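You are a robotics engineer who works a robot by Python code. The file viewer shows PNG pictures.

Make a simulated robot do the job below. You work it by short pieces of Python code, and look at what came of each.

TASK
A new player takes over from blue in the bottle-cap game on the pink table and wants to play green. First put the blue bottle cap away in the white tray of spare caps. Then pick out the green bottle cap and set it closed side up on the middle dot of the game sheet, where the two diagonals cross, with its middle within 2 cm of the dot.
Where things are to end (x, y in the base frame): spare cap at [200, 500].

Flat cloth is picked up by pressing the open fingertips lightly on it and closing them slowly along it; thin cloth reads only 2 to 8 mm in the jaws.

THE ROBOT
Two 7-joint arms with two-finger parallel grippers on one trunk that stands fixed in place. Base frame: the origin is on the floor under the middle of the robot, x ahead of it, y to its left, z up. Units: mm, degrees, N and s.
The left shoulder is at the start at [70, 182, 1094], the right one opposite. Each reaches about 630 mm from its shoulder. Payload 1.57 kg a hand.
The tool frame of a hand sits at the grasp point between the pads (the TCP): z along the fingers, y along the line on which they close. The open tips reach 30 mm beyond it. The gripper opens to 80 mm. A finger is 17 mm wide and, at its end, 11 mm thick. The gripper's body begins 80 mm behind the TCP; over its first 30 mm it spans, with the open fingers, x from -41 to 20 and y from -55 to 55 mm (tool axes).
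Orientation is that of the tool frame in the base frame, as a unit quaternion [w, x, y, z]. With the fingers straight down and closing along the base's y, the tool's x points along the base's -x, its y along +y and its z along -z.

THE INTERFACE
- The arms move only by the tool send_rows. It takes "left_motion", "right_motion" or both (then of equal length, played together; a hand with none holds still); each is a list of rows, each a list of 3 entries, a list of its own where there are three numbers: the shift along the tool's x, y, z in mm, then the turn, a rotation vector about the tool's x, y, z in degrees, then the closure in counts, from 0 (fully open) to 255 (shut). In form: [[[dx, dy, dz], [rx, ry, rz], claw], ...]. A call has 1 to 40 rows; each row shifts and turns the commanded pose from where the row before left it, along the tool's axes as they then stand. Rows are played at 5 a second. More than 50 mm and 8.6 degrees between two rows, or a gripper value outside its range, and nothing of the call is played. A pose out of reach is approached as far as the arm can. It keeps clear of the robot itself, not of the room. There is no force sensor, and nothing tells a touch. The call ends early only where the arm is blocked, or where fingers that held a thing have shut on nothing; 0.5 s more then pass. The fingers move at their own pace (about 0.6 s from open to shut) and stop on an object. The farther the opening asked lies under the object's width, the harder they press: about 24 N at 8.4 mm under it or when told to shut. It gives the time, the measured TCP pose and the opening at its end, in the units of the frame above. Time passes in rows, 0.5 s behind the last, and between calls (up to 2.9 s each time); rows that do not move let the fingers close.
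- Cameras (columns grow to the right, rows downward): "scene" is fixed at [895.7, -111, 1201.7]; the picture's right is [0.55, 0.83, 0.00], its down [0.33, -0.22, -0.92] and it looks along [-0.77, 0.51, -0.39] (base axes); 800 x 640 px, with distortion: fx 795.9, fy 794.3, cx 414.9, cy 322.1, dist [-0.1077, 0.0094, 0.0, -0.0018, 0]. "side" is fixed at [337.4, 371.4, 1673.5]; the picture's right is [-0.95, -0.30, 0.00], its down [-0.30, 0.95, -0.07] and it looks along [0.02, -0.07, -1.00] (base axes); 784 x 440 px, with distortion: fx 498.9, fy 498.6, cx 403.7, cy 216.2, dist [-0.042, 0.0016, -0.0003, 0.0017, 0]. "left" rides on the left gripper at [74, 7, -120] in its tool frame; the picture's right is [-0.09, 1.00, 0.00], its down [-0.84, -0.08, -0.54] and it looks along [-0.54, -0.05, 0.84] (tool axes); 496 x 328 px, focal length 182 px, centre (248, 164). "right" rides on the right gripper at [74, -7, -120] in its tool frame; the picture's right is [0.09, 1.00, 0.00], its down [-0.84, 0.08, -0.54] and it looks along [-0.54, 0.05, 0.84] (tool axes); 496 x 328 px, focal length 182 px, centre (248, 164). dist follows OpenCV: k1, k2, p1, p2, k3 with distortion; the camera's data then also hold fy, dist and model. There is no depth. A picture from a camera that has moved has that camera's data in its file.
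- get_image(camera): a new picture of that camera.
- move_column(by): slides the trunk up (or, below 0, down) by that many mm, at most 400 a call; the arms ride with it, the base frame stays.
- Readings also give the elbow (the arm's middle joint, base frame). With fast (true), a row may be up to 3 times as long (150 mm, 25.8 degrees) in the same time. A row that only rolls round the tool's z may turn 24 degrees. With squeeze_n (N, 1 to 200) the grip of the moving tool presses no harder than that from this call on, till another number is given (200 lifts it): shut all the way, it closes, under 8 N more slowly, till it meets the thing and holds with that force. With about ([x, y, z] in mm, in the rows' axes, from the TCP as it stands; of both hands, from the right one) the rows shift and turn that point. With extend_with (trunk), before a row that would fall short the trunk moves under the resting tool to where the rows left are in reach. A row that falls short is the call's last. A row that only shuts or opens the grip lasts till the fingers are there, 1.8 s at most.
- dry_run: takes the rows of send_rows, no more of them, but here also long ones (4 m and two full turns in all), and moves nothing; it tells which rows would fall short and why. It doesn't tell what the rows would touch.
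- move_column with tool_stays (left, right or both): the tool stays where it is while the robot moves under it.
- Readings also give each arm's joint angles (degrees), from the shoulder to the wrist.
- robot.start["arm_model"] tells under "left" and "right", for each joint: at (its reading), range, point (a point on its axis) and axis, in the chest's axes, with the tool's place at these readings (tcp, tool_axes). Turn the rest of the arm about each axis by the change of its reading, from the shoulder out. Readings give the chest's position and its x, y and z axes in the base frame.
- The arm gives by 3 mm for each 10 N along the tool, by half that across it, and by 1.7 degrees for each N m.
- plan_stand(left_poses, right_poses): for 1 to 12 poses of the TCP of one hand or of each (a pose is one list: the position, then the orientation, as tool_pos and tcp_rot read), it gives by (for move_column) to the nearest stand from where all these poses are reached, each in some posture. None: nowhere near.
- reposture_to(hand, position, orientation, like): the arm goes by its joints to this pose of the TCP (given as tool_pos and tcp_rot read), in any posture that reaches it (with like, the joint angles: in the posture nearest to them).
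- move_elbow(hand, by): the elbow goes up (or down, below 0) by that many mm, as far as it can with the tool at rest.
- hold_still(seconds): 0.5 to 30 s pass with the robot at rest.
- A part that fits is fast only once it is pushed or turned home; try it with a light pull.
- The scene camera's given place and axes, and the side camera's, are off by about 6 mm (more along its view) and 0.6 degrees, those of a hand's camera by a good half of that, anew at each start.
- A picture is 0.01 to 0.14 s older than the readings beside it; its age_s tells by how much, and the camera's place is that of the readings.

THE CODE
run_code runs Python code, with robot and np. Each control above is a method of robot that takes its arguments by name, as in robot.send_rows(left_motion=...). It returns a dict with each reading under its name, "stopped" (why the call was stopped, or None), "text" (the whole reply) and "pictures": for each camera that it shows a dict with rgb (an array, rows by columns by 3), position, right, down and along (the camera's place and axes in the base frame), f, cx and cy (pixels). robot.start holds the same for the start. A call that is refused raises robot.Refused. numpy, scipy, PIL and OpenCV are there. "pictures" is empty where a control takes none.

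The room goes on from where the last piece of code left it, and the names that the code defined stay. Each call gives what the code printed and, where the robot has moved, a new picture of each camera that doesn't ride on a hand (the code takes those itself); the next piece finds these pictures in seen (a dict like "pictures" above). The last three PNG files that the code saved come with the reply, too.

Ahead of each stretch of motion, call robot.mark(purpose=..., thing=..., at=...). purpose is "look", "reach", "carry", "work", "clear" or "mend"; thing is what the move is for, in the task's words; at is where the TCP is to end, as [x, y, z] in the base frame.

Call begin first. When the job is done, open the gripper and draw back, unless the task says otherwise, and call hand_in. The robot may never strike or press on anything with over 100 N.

Request:
begin()

```text
The code runs in /workdir/runs/start0.
t: 0.0
left_tool_pos: [261.6, 365.9, 1003.2]
left_tcp_rot: [-0.001, 0.0, 1.0, -0.001]
left_finger_gap: 79.9
left_joint angles: [23.9, 107.6, -6.2, 106.6, 111.1, -102.5, 14.3]
left_elbow: [64.0, 393.6, 1161.3]
right_tool_pos: [277.6, 35.7, 974.0]
right_tcp_rot: [0.0, 0.0, 1.0, -0.001]
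right_finger_gap: 80.1
right_joint angles: [97.0, 0.1, -73.4, 97.7, 99.5, -105.3, 99.8]
right_elbow: [284.8, -162.3, 1127.4]
trunk travel left (down, up): [-732.0, 208.0]
chest position: [1.8, 2.7, 1094.4]
chest axes: [[1.0, 0.0, -0.0018], [0.0, 1.0, -0.0021], [0.0018, 0.0021, 1.0]]
at 0 s; pictures: scene, side
```

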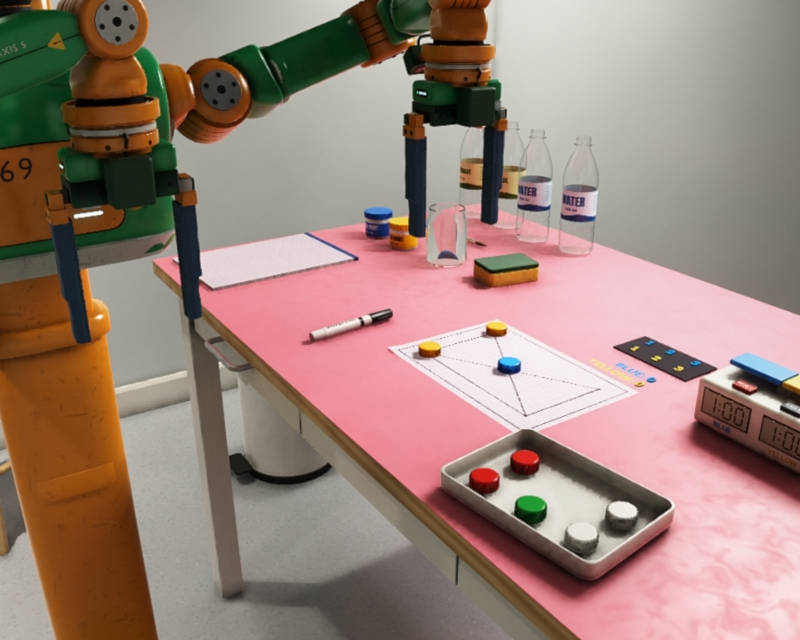

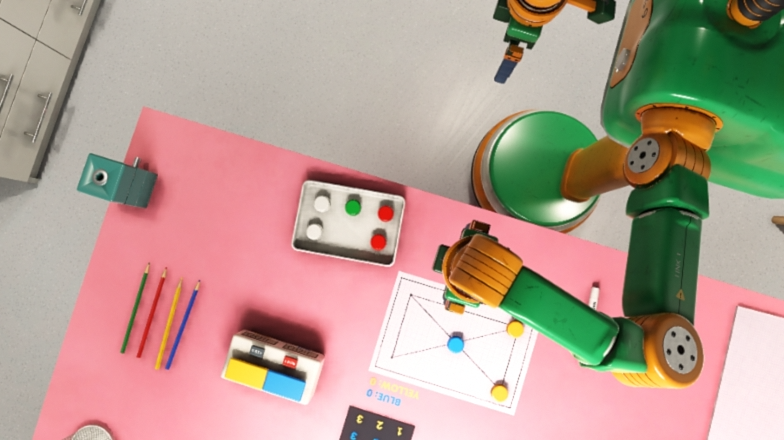

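```python
import cv2, json
from PIL import Image
print(robot.start.keys())
P=robot.start['pictures']
for k,v in P.items():
    print(k,{a:(b if a!='rgb' else b.shape) for a,b in v.items()})
print(robot.start['arm_model'])
def crop(rgb,x0,y0,x1,y1,s,name):
    im=Image.fromarray(rgb[y0:y1,x0:x1]).resize(((x1-x0)*s,(y1-y0)*s),Image.BICUBIC); im.save(name)
crop(P['scene']['rgb'],380,300,700,600,4,'a.png')
crop(P['side']['rgb'],280,160,560,420,4,'b.png')
L=robot.get_image(camera='left')
print(L['text'])
l=L['pictures']['left']; crop(l['rgb'],0,0,496,328,2,'c.png')
print({a:(b if a!='rgb' else b.shape) for a,b in l.items()})
```

```text
dict_keys(['stopped', 'text', 't', 'left_tool_pos', 'left_tcp_rot', 'left_finger_gap', 'left_joint angles', 'left_elbow', 'right_tool_pos', 'right_tcp_rot', 'right_finger_gap', 'right_joint angles', 'right_elbow', 'trunk travel left (down, up)', 'chest position', 'chest axes', 'pictures', 'arm_model'])
scene {'position': array([ 895.7, -111. , 1201.7]), 'right': array([0.5542, 0.8324, 0.    ]), 'down': array([ 0.3282, -0.2185, -0.919 ]), 'along': array([-0.765 ,  0.5093, -0.3943]), 'f': 795.9, 'cx': 414.9, 'cy': 322.1, 'fy': 794.3, 'dist': array([-0.1077,  0.0094,  0.    , -0.0018,  0.    ]), 'model': 'radial', 'age_s': 0.037, 'rgb': (640, 800, 3)}
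right {'position': array([ 202.3,   28.9, 1096.1]), 'right': array([-9.160e-02,  9.958e-01, -1.000e-04]), 'down': array([0.8378, 0.0772, 0.5405]), 'along': array([ 0.5382,  0.0494, -0.8414]), 'f': 182.3, 'cx': 248.0, 'cy': 164.0, 'age_s': 0.03, 'rgb': (328, 496, 3)}
left {'position': array([ 187.3,  372.2, 1122.3]), 'right': array([ 0.0921,  0.9958, -0.0012]), 'down': array([ 0.8377, -0.0767,  0.5407]), 'along': array([ 0.5383, -0.0508, -0.8412]), 'f': 182.3, 'cx': 248.0, 'cy': 164.0, 'age_s': 0.036, 'rgb': (328, 496, 3)}
side {'position': array([ 337.4,  371.4, 1673.5]), 'right': array([-0.9547, -0.2977,  0.    ]), 'down': array([-0.2969,  0.952 , -0.0743]), 'along': array([ 0.0221, -0.071 , -0.9972]), 'f': 498.9, 'cx': 403.7, 'cy': 216.2, 'fy': 498.6, 'dist': array([-0.042 ,  0.0016, -0.0003,  0.0017,  0.    ]), 'model': 'radial', 'age_s': 0.032, 'rgb': (440, 784, 3)}
{'left': {'at': [23.89, 107.55, -6.16, 106.62, 111.11, -102.52, 14.32], 'range': [[-66.0, 170.0], [-23.0, 147.0], [-147.0, 147.0], [2.0, 144.0], [-164.0, 164.0], [-115.0, 115.0], [-172.0, 172.0]], 'point': [[68.0, 127.5, 0.2], [68.0, 179.7, 0.3], [60.0, 242.2, 18.5], [62.5, 388.5, 67.9], [126.9, 393.6, 89.9], [256.5, 360.4, 119.9], [256.7, 360.5, 64.9]], 'axis': [[0.0, -1.0, -0.0021], [0.9136, -0.0009, 0.4066], [0.1226, -0.9528, -0.2776], [0.2874, 0.3018, -0.909], [-0.9453, 0.2422, -0.2184], [-0.2473, -0.9689, -0.0037], [-0.0026, -0.0032, 1.0]], 'slides': [False, False, False, False, False, False, False], 'tcp': [257.1, 361.0, -90.1], 'tool_axes': [[-1.0, 0.0, -0.0026], [0.0, 1.0, 0.0032], [0.0026, 0.0032, -1.0]]}, 'right': {'at': [97.05, 0.13, -73.38, 97.66, 99.47, -105.33, 99.84], 'range': [[-66.0, 170.0], [-23.0, 147.0], [-147.0, 147.0], [2.0, 144.0], [-164.0, 164.0], [-115.0, 115.0], [-172.0, 172.0]],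 'point': [[68.0, -132.1, -0.4], [68.0, -184.3, -0.5], [133.0, -184.5, 7.7], [284.0, -163.5, 33.1], [295.2, -99.4, 54.0], [272.5, 30.7, 90.6], [272.7, 30.9, 35.6]], 'axis': [[0.0, -1.0, -0.0021], [0.1245, 0.0021, -0.9922], [0.9922, -0.0026, 0.1245], [-0.1199, -0.2881, 0.9501], [-0.1654, 0.9494, 0.267], [0.9853, 0.1708, 0.0031], [0.0026, 0.0032, -1.0]], 'slides': [False, False, False, False, False, False, False], 'tcp': [273.1, 31.4, -119.4], 'tool_axes': [[-1.0, 0.0001, -0.0026], [0.0001, 1.0, 0.0032], [0.0026, 0.0032, -1.0]]}}
taken
{'position': array([ 187.3,  372.2, 1122.3]), 'right': array([ 0.0921,  0.9958, -0.0012]), 'down': array([ 0.8377, -0.0767,  0.5407]), 'along': array([ 0.5383, -0.0508, -0.8412]), 'f': 182.3, 'cx': 248.0, 'cy': 164.0, 'age_s': 0.036, 'rgb': (328, 496, 3)}
at 0 s; pictures: a.png, b.png, c.png
```

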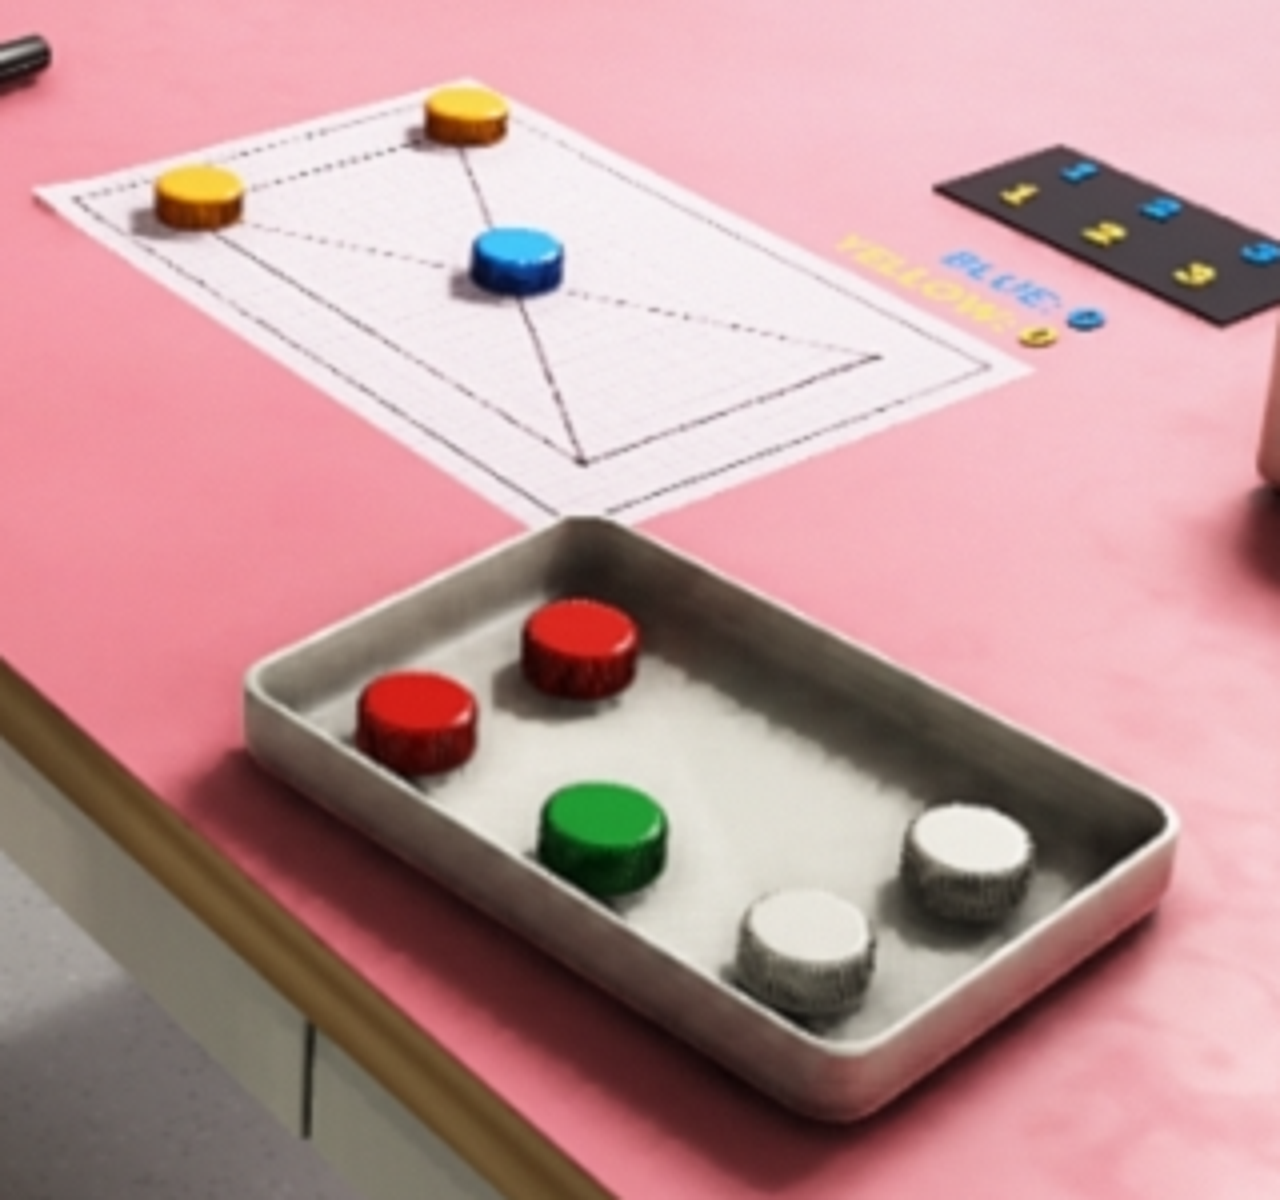

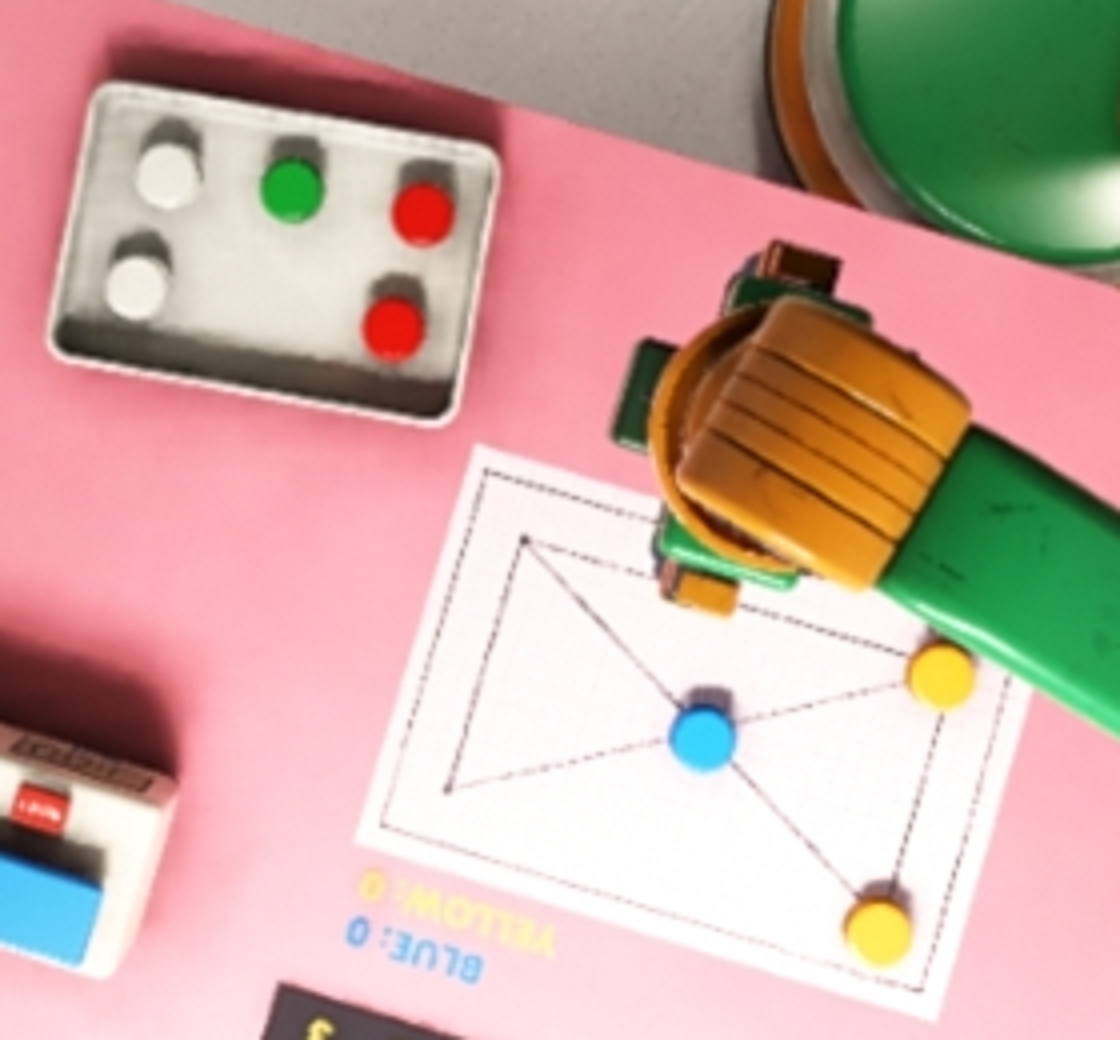

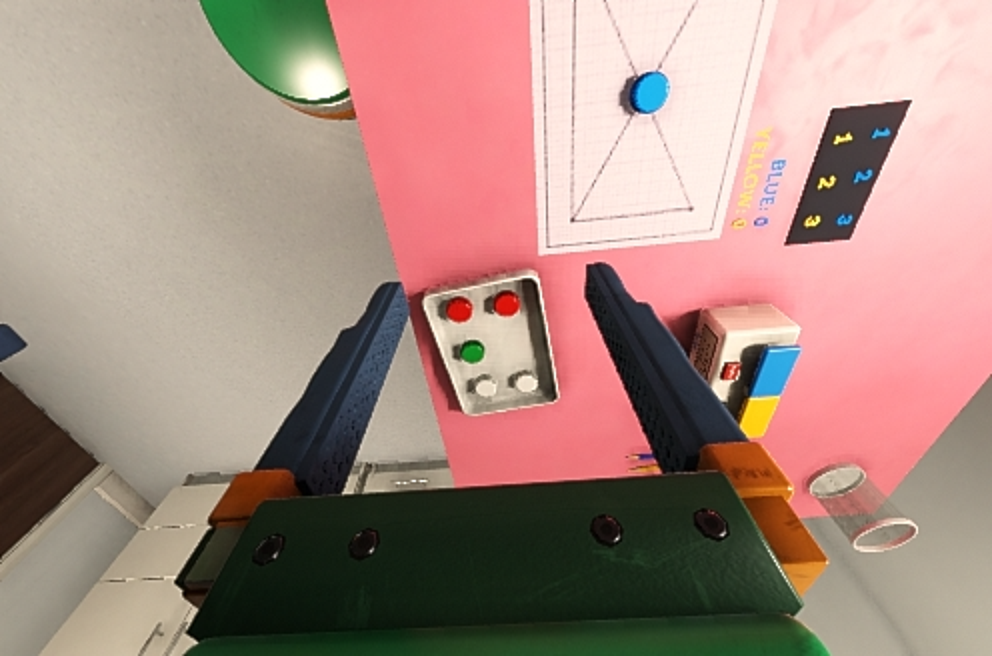

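```python
from scipy.spatial.transform import Rotation as Rot
from scipy.optimize import least_squares
def camR(c): return np.array([c['right'],c['down'],c['along']])
def K(c): return np.array([[c['f'],0,c['cx']],[0,c.get('fy',c['f']),c['cy']],[0,0,1.]])
def ray(c,uv):
    p=cv2.undistortPoints(np.array([[uv]],float),K(c),np.array(c.get('dist',np.zeros(5)),float))[0,0]
    d=camR(c).T@np.array([p[0],p[1],1]); return np.array(c['position']),d/np.linalg.norm(d)
def proj(c,X):
    X=np.atleast_2d(X).astype(float); Y=(X-c['position'])@camR(c).T
    return cv2.projectPoints(Y,np.zeros(3),np.zeros(3),K(c),np.array(c.get('dist',np.zeros(5)),float))[0][:,0]
def onz(c,uv,z):
    o,d=ray(c,uv); return o+d*(z-o[2])/d[2]
def tri(obs):
    A=np.zeros((3,3));b=np.zeros(3)
    for c,uv in obs:
        o,d=ray(c,uv);M=np.eye(3)-np.outer(d,d);A+=M;b+=M@o
    X=np.linalg.solve(A,b)
    return X,[np.round(proj(c,X)[0]-uv,1) for c,uv in obs]
S0=P['scene'];D0=P['side'];L0=l
sc=lambda x,y:np.array([x/4+380-.5,y/4+300-.5])
sd=lambda x,y:np.array([x/4+280-.5,y/4+160-.5])
lf=lambda x,y:np.array([x/2-.5,y/2-.5])
pts={'blue':[sc(518,245),sd(702,739),lf(652,91)],
'green':[sc(603,809),sd(292,190),lf(472,352)],
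'red1':[sc(417,698),sd(423,214),lf(459,310)],
'red2':[sc(581,625),sd(393,329),lf(507,304)],
'w1':[sc(808,920),sd(167,177),lf(484,387)],
'w2':[sc(969,834),sd(136,287),lf(526,382)],
'dotA':[sc(583,462),sd(525,540),lf(573,220)],
'dotB':[sc(878,356),sd(448,790),lf(691,209)],
'cornB':[sc(1035,370),sd(356,840),lf(722,238)],
}
for k,v in pts.items():
    print(k,np.round(tri(list(zip([S0,D0,L0],v)))[0],1),tri(list(zip([S0,D0,L0],v)))[1],np.round(tri(list(zip([S0,D0],v)))[0],1),np.round(tri([(S0,v[0]),(L0,v[2])])[0],1))
crop(L0['rgb'],190,0,400,220,5,'c.png')
crop(P['right']['rgb'],0,0,496,328,2,'d.png')
```

```text
blue [197.4 501.6 752.5] [array([ 1.2, -0.1]), array([0.9, 0.3]), array([-0.9,  0.5])] [198.2 500.5 752.9] [196.2 502.  752.1]
green [450.9 316.5 759.1] [array([2.4, 0.3]), array([ 1.2, -0.6]), array([0. , 0.1])] [451.2 316.4 759.5] [449.7 315.8 759.3]
red1 [390.3 309.2 758.9] [array([2.2, 0.2]), array([ 1.1, -0.6]), array([-0. ,  0.1])] [390.4 309.1 759.1] [389.3 308.4 759.1]
red2 [387.5 364.2 758.7] [array([2. , 0.2]), array([ 1. , -0.3]), array([-0.2,  0.1])] [387.8 363.8 759.1] [386.5 363.7 758.9]
w1 [508.2 326.5 759.7] [array([ 2.4, -0.1]), array([ 1.3, -1.4]), array([ 0.6, -0.1])] [507.9 327.7 758.8] [507.5 324.6 760.1]
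w2 [505.9 380.6 758.6] [array([2.4, 0.1]), array([ 1.2, -0.6]), array([0.1, 0.1])] [506.  380.5 758.8] [504.7 379.7 758.7]
dotA [302.4 439.4 742.5] [array([ 1.6, -0.4]), array([ 0.1, -0.4]), array([-0.4, -0.5])] [301.5 439.3 741.5] [302.5 438.8 742.7]
dotB [302.4 559.5 741.6] [array([ 1.2, -0.6]), array([ 0. , -0.4]), array([-0.4, -0.6])] [301.5 559.7 740.4] [302.6 558.8 741.9]
cornB [335.7 595.1 742. ] [array([ 1.9, -1.5]), array([-0.1,  0.4]), array([-1.7, -0.7])] [335.  594.2 740. ] [335.6 595.8 741.7]
at 0 s; pictures: c.png, d.png
```

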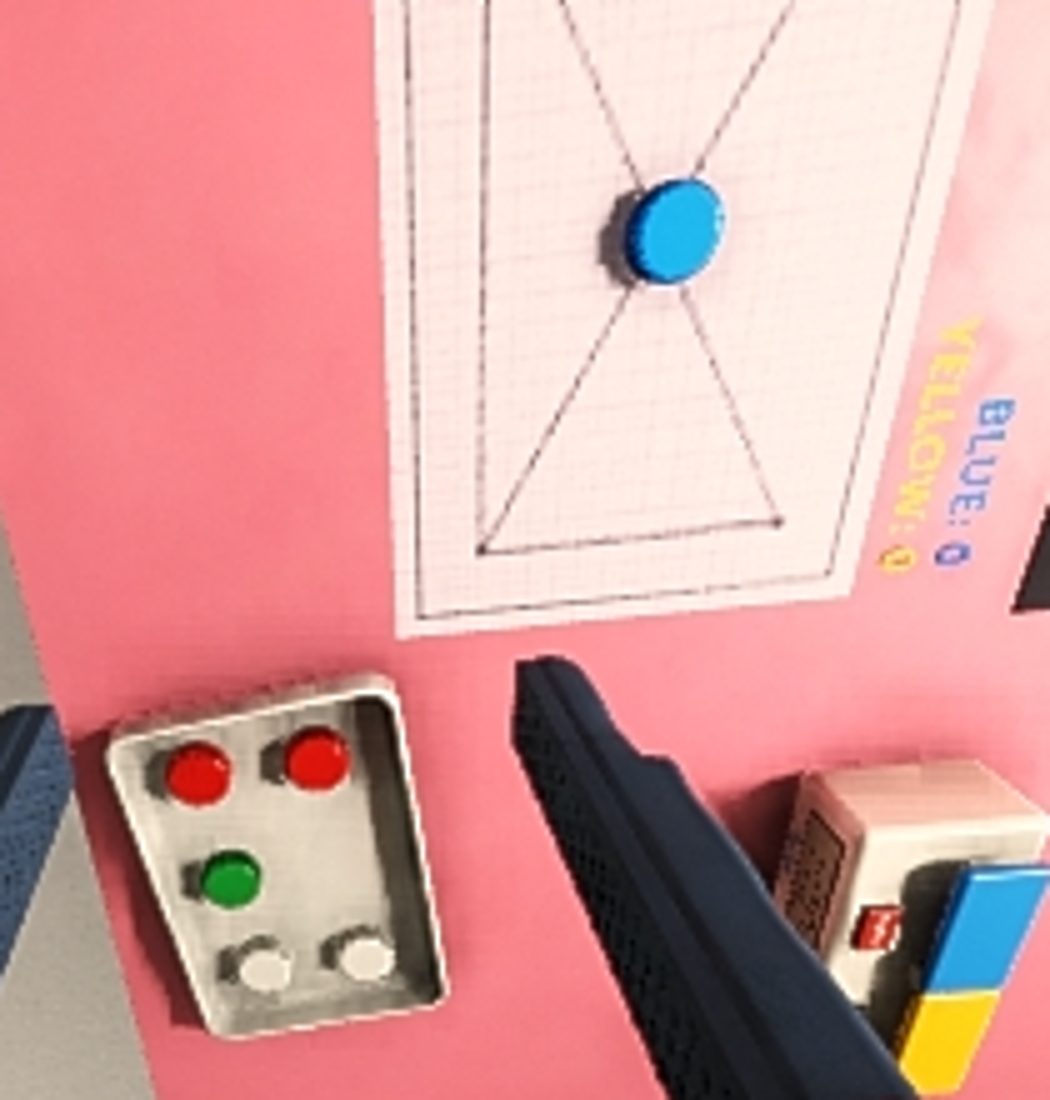

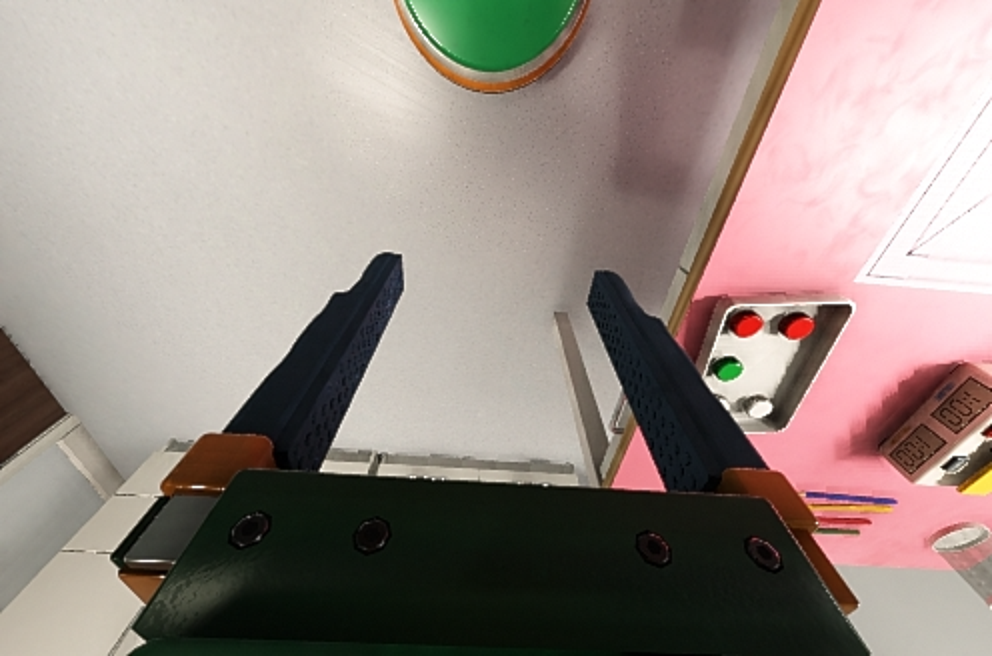

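```python
def qR(q): return Rot.from_quat([q[1],q[2],q[3],q[0]]).as_matrix()
def overlay(c,lines,box,s,name):
    x0,y0,x1,y1=box
    im=np.array(Image.fromarray(c['rgb'][y0:y1,x0:x1]).resize(((x1-x0)*s,(y1-y0)*s),Image.BICUBIC)).copy()
    for ln in lines:
        uv=(proj(c,ln)+.5-[x0,y0])*s-.5
        cv2.polylines(im,[np.round(uv*16).astype(np.int32)],True,(255,255,0) if len(ln)<10 else (255,0,255),1,cv2.LINE_AA,4)
    Image.fromarray(im).save(name)
def tips(p,q,gap):
    R=qR(q);out=[]
    for s in(-1,1):
        out.append(np.array([p+R@np.array([x,s*y,30]) for x,y in[(-8.5,gap/2),(8.5,gap/2),(8.5,gap/2+11),(-8.5,gap/2+11)]]))
    return out
def circ(c,r): 
    a=np.linspace(0,2*np.pi,40,endpoint=False); return np.array(c)+np.c_[r*np.cos(a),r*np.sin(a),0*a]
st=robot.start
tl=tips(np.array(st['left_tool_pos']),st['left_tcp_rot'],80);tr=tips(np.array(st['right_tool_pos']),st['right_tcp_rot'],80)
overlay(S0,tl+tr,(40,170,520,370),3,'a.png')
overlay(L0,tl,(160,100,340,200),7,'c.png')
cs=[]
for k in ['blue','green','red1','red2','w1','w2']:
    X=tri(list(zip([S0,D0,L0],pts[k])))[0]; X=onz(S0,pts[k][0],X[2]); cs+=[circ(X,15),circ(X-[0,0,13],15)]
overlay(S0,cs,(440,340,680,590),5,'b.png')
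trp={'c1':[sc(243,681),sd(499,152),lf(421,293)],'c2':[sc(585,513),sd(451,424),lf(537,272)],'c3':[sc(1180,820),sd(50,354),lf(559,401)],'c4':[sc(838,1056),sd(99,84),lf(466,415)]}
for k,v in trp.items(): print(k,tri(list(zip([S0,D0,L0],v))))
```

```text
c1 (array([364.72975982, 272.39517471, 762.86634287]), [array([0.1, 0.7]), array([ 1.3, -0.2]), array([0.6, 0.8])])
c2 (array([349.5085797 , 398.29081043, 761.95224263]), [array([ 2. , -0.1]), array([ 0.7, -0. ]), array([-0.6, -0.1])])
c3 (array([534.53579719, 421.27578121, 764.50252216]), [array([ 3.7, -1.7]), array([ 0.4, -0.9]), array([-0.5, -0.8])])
c4 (array([550.05533461, 295.59879353, 765.68399845]), [array([ 4.4, -0.5]), array([ 1.4, -1.2]), array([-0. , -0.3])])
at 0 s; pictures: a.png, c.png, b.png
```

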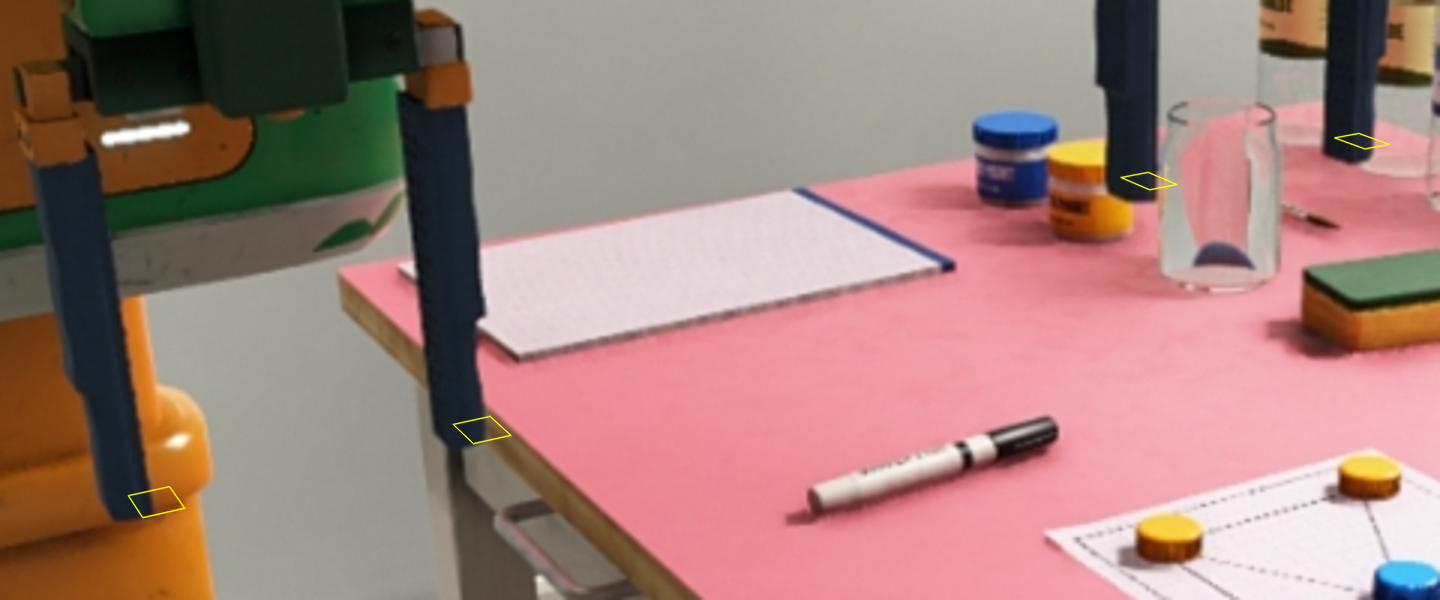

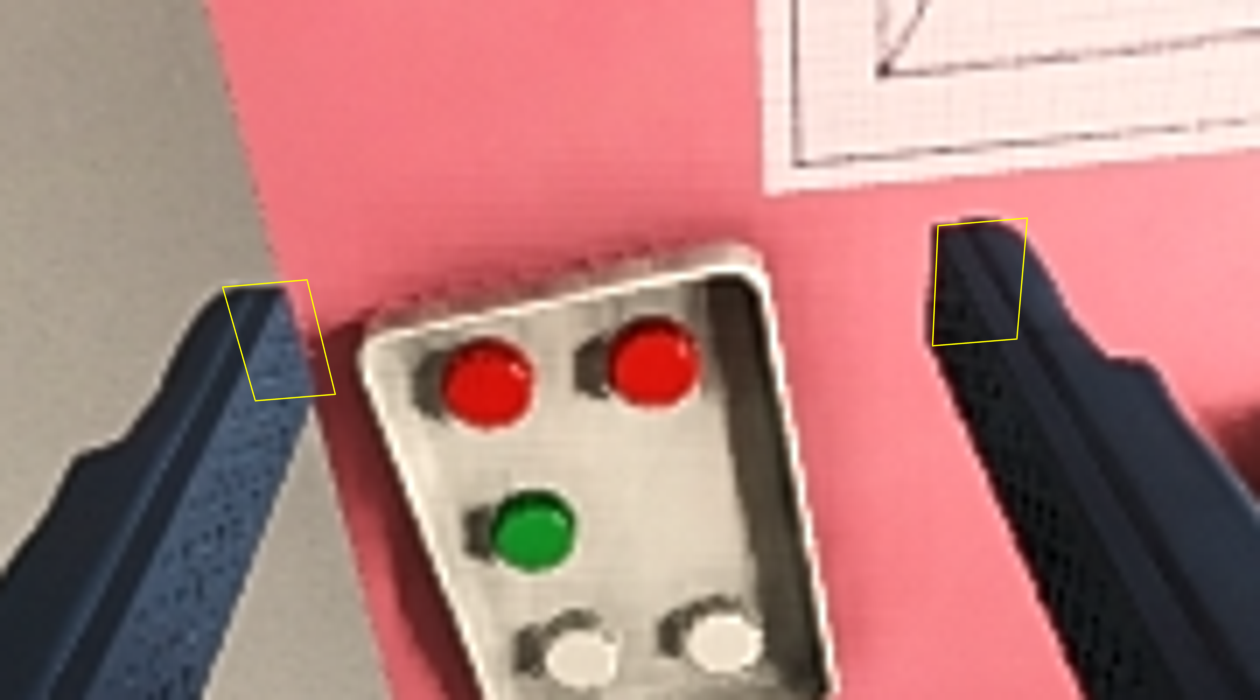

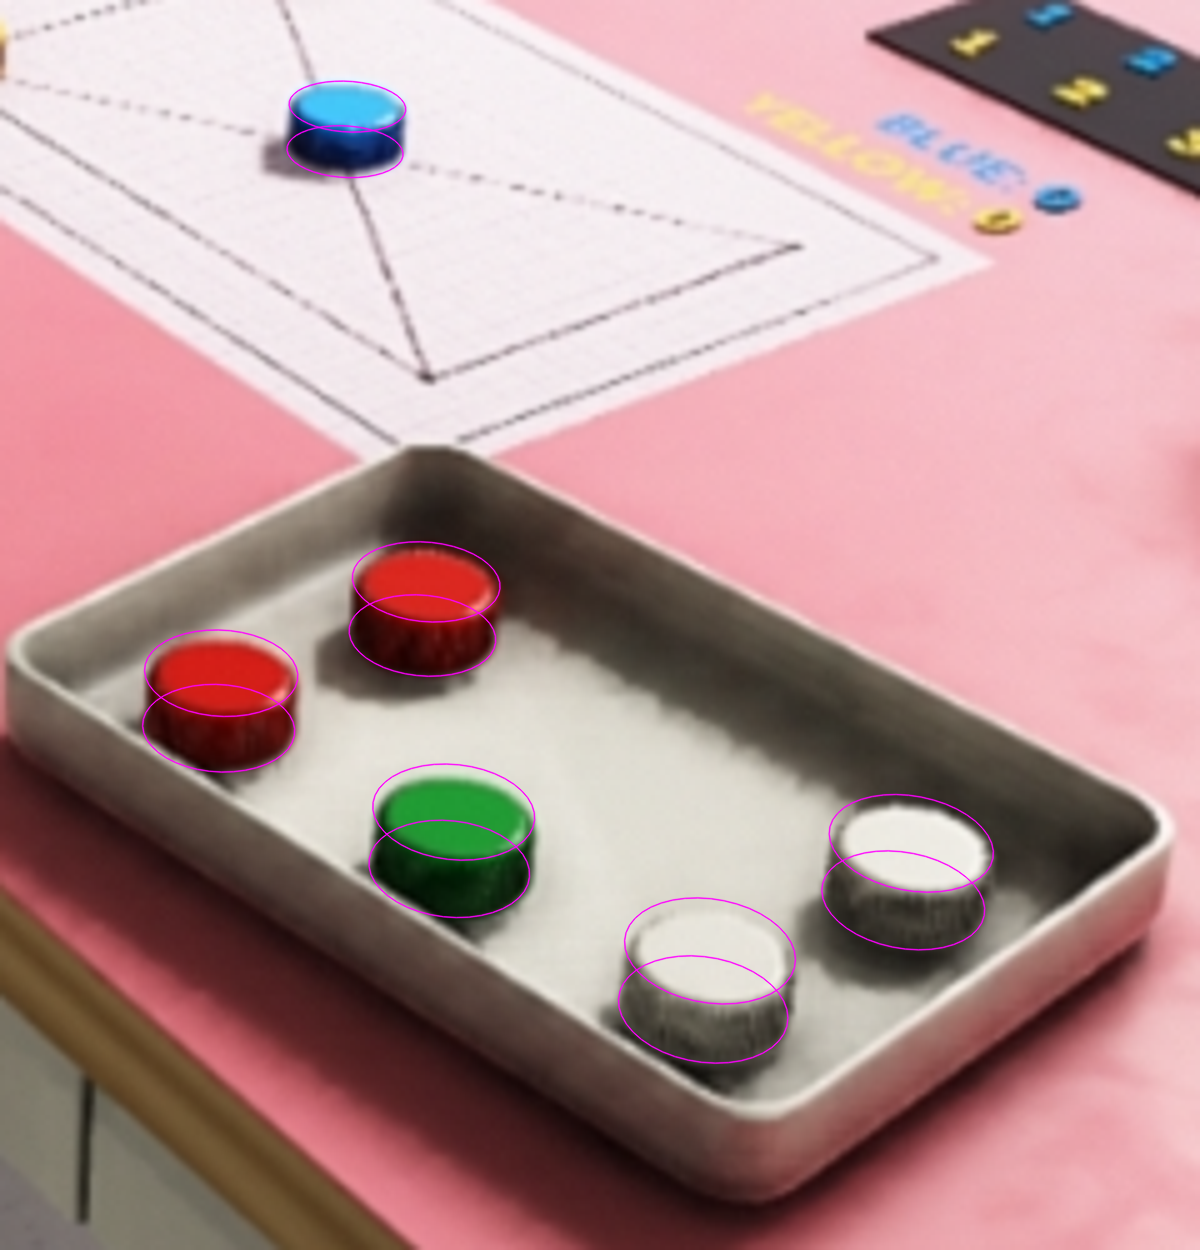

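```python
from scipy.spatial.transform import Slerp
from scipy.interpolate import CubicSpline
R0=np.diag([-1.,1,-1])
def ori(delta,lean): return Rot.from_euler('z',delta,degrees=True).as_matrix()@R0@Rot.from_euler('y',-lean,degrees=True).as_matrix()
RG=ori(72,15); print(np.round(RG,3))
def tcp_for(G,R=RG): return np.array(G,float)-26*R[:,2]
def cnt(gap): return int(round(255*(1-gap/80)))
def to_rows(p0,Rs,poses):
    rows=[];p=np.array(p0,float);R=Rs
    for q,Q,g in poses:
        rows.append([[float(v) for v in R.T@(q-p)],[float(v) for v in Rot.from_matrix(R.T@Q).as_rotvec(degrees=True)],int(g)]);p=q;R=Q
    return rows
cur=st
def pose(): return np.array(cur['left_tool_pos'],float),qR(cur['left_tcp_rot'])
p,R=pose()
W=[[198,501,794],[198,501,749],[198,501,810],[446.5,372,810],[446.5,372,753],[446.5,372,790],[451,316.5,790],[451,316.5,753],[451,316.5,810],[200,500,810],[200,500,749],[200,500,880]]
r=robot.dry_run(left_motion=to_rows(p,R,[(tcp_for(w),RG,108) for w in W]))
print(r['text'])
for n,uv in dict(bottle=(577,250),glass=(446,262),sponge=(507,280),pen=(350,326),clock=(700,420)).items(): print(n,np.round(onz(S0,uv,741)))
```

```text
[[-0.298 -0.951  0.08 ]
 [-0.919  0.309  0.246]
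 [-0.259  0.    -0.966]]
every row is in reach
bottle [-116.  928.  741.]
glass [-194.  681.  741.]
sponge [-62. 712. 741.]
pen [-38. 398. 741.]
clock [424. 599. 741.]
at 0 s; pictures: scene, side
```

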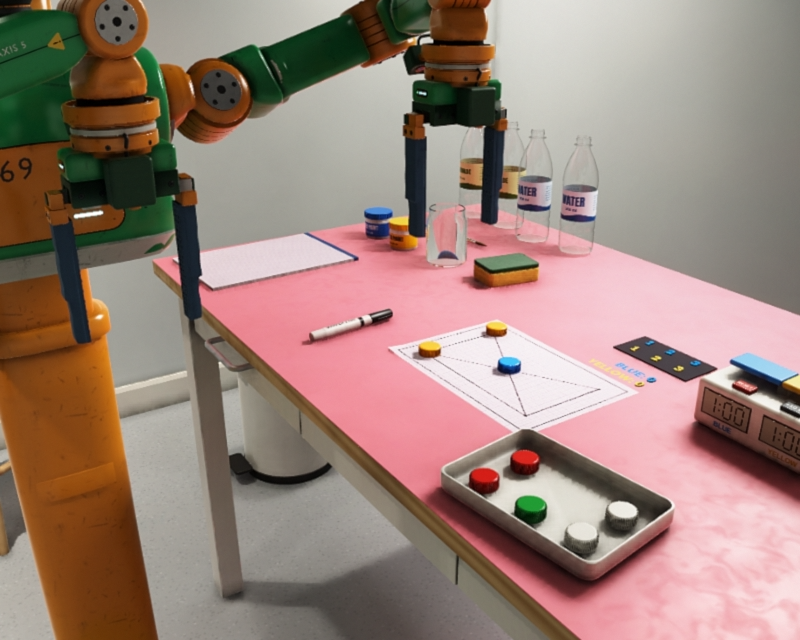

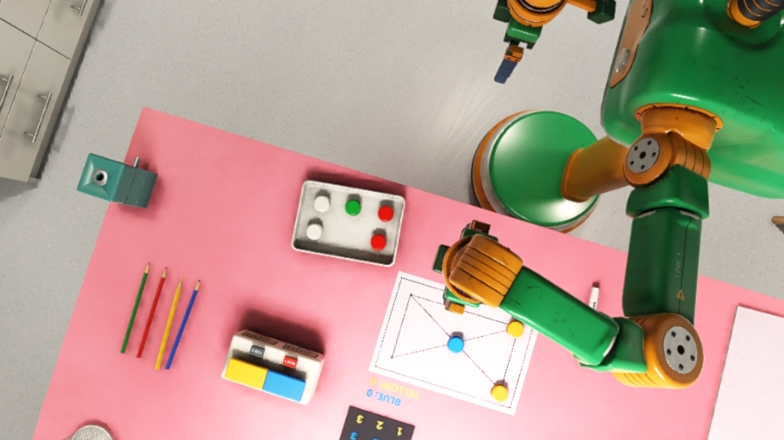

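```python
from math import comb
def bez(ctrl,n,ramp=.3):
    ctrl=np.array(ctrl,float);m=len(ctrl)-1;t=np.linspace(0,1,400)
    C=sum(comb(m,i)*((1-t)**(m-i)*t**i)[:,None]*ctrl[i] for i in range(m+1))
    return along(C,n,ramp)
def along(C,n,ramp=.3):
    s=np.r_[0,np.cumsum(np.linalg.norm(np.diff(C,axis=0),axis=1))];s/=s[-1]
    tt=np.linspace(0,1,1001);v=np.minimum(1,np.minimum(tt,1-tt)/ramp);u=np.cumsum(v);u/=u[-1]
    us=np.interp(np.arange(1,n+1)/n,tt,u)
    return np.array([[np.interp(x,s,C[:,k]) for k in range(3)] for x in us]),us
p,R=pose()
goal=tcp_for([198,501,785])
ps,us=bez([p,goal+[0,0,90],goal],14,.25)
sl=Slerp([0,1],Rot.from_matrix([R,RG]))
rows=to_rows(p,R,[(q,sl(min(u,1)).as_matrix(),cnt(80-32*min(1,u*1.5))) for q,u in zip(ps,us)])
print(max(np.linalg.norm(r[0]) for r in rows),max(np.linalg.norm(r[1]) for r in rows))
d=robot.dry_run(left_motion=rows);print(d['text'])
if 'every row' in d['text']:
    robot.mark(purpose='reach',thing='blue bottle cap',at=[float(v) for v in tcp_for([198,501,749])])
    cur=robot.send_rows(left_motion=rows);print(cur['text'],goal)
    st1=cur
    L1=robot.get_image(camera='left')['pictures']['left'];S1=robot.get_image(camera='scene')['pictures']['scene'];D1=robot.get_image(camera='side')['pictures']['side']
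    t1=tips(np.array(cur['left_tool_pos']),cur['left_tcp_rot'],cur['left_finger_gap'])
    cs=[circ([197.4,501.6,753],15),circ([197.4,501.6,741],15)]
    overlay(L1,t1+cs,(100,40,400,260),4,'a.png')
    overlay(S1,t1+cs,(450,290,570,390),9,'b.png')
```

```text
23.776588737531277 6.98797442259218
every row is in reach
t: 4.0
left_tool_pos: [193.8, 492.9, 811.2]
left_tcp_rot: [0.107, -0.582, 0.803, 0.079]
left_finger_gap: 48.0
left_joint angles: [38.6, 113.3, -81.8, 106.0, 79.1, -41.7, 77.2]
left_elbow: [31.5, 391.5, 1148.2]
right_tool_pos: [277.5, 35.9, 973.8]
right_tcp_rot: [0.0, 0.0, 1.0, -0.001]
right_finger_gap: 80.1
right_joint angles: [97.0, 0.1, -73.4, 97.6, 99.4, -105.3, 99.7]
right_elbow: [288.3, -160.9, 1125.6]
left joints allow a turn about the tool's z of: [250.0, -90.0]
trunk travel left (down, up): [-732.0, 208.0]
chest position: [1.4, 3.0, 1094.6]
chest axes: [[1.0, 0.0, -0.0015], [0.0, 1.0, -0.0024], [0.0015, 0.0024, 1.0]] [195.92053343 494.60005998 810.11407148]
at 4 s; pictures: scene, side, a.png, b.png
```

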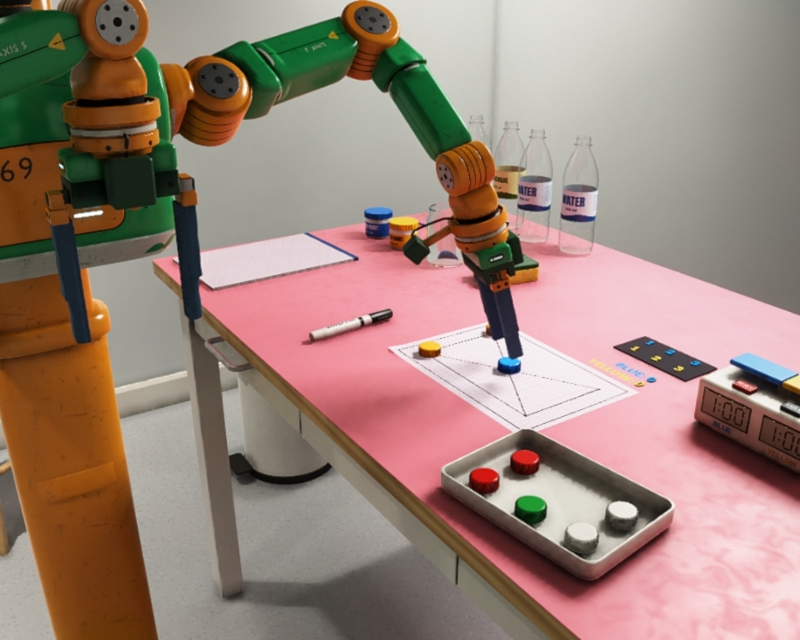

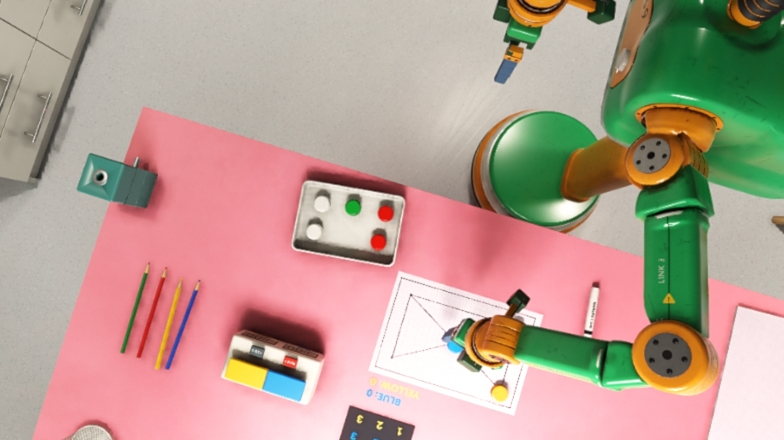

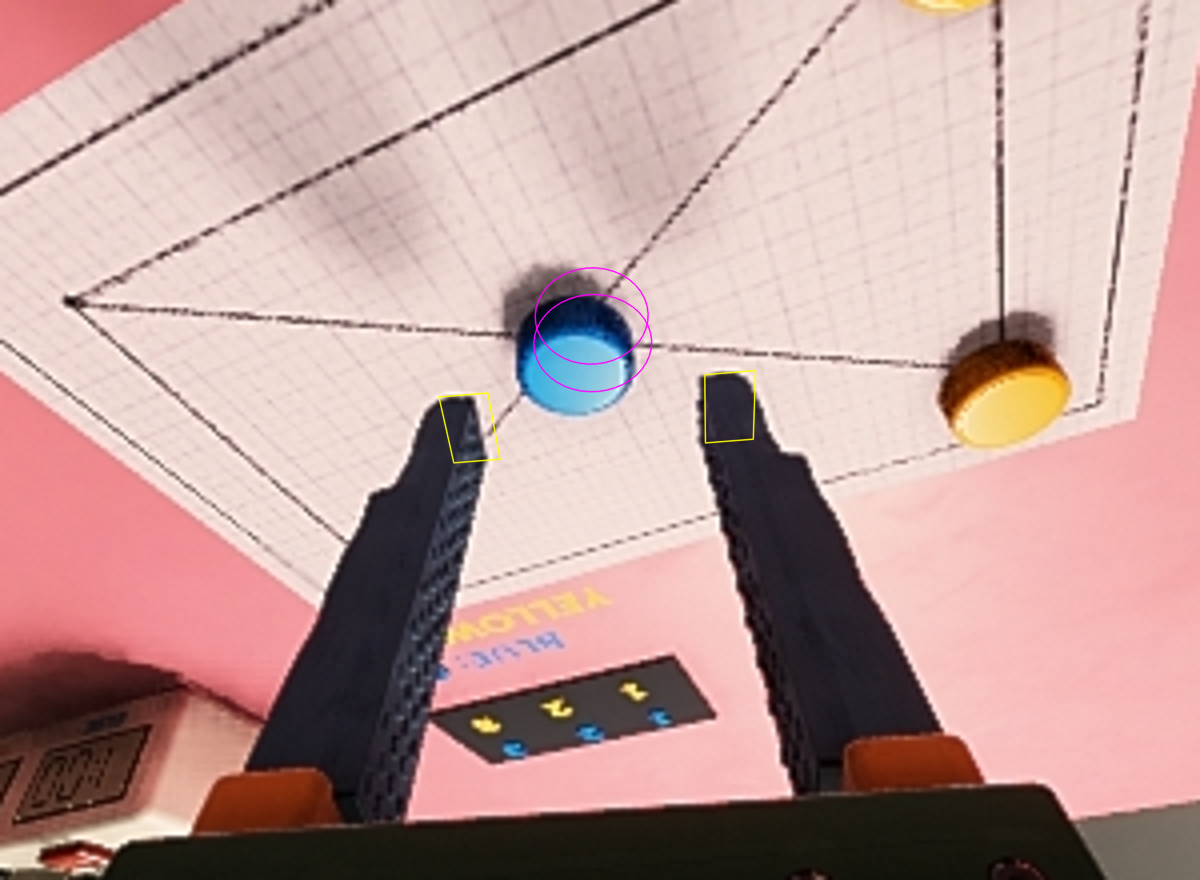

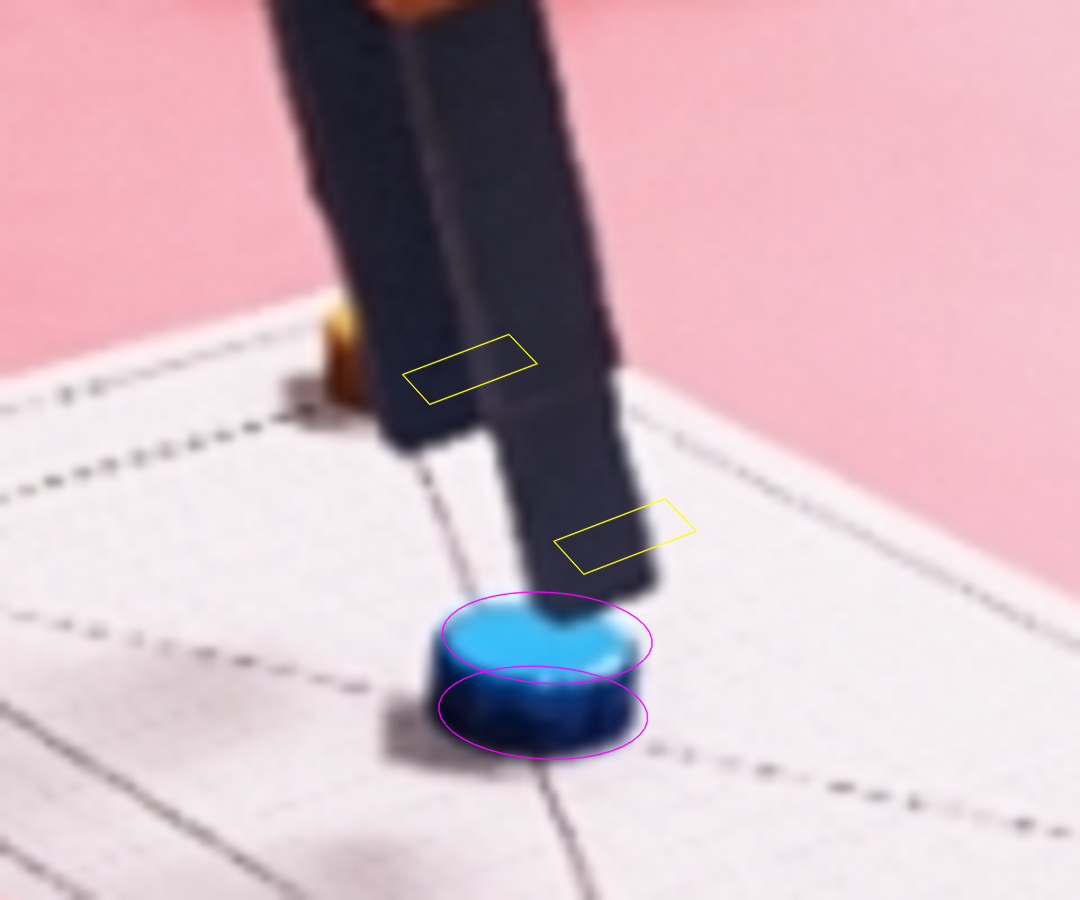

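```python
overlay(S0,[],(380,300,730,440),4,'a.png')
overlay(L1,[],(0,0,496,328),3,'b.png')
im=Image.new('RGB',(1600,500))
for i,(c,b) in enumerate([(S0,(62,305,102,355)),(S0,(173,280,213,330)),(S0,(398,200,438,250)),(S0,(470,188,510,238))]):
    overlay(c,tl+tr,b,10,'t.png'); im.paste(Image.open('t.png'),(400*i,0))
import os; os.remove('t.png')
im.save('c.png')
```

```text
at 4 s; pictures: a.png, b.png, c.png
```

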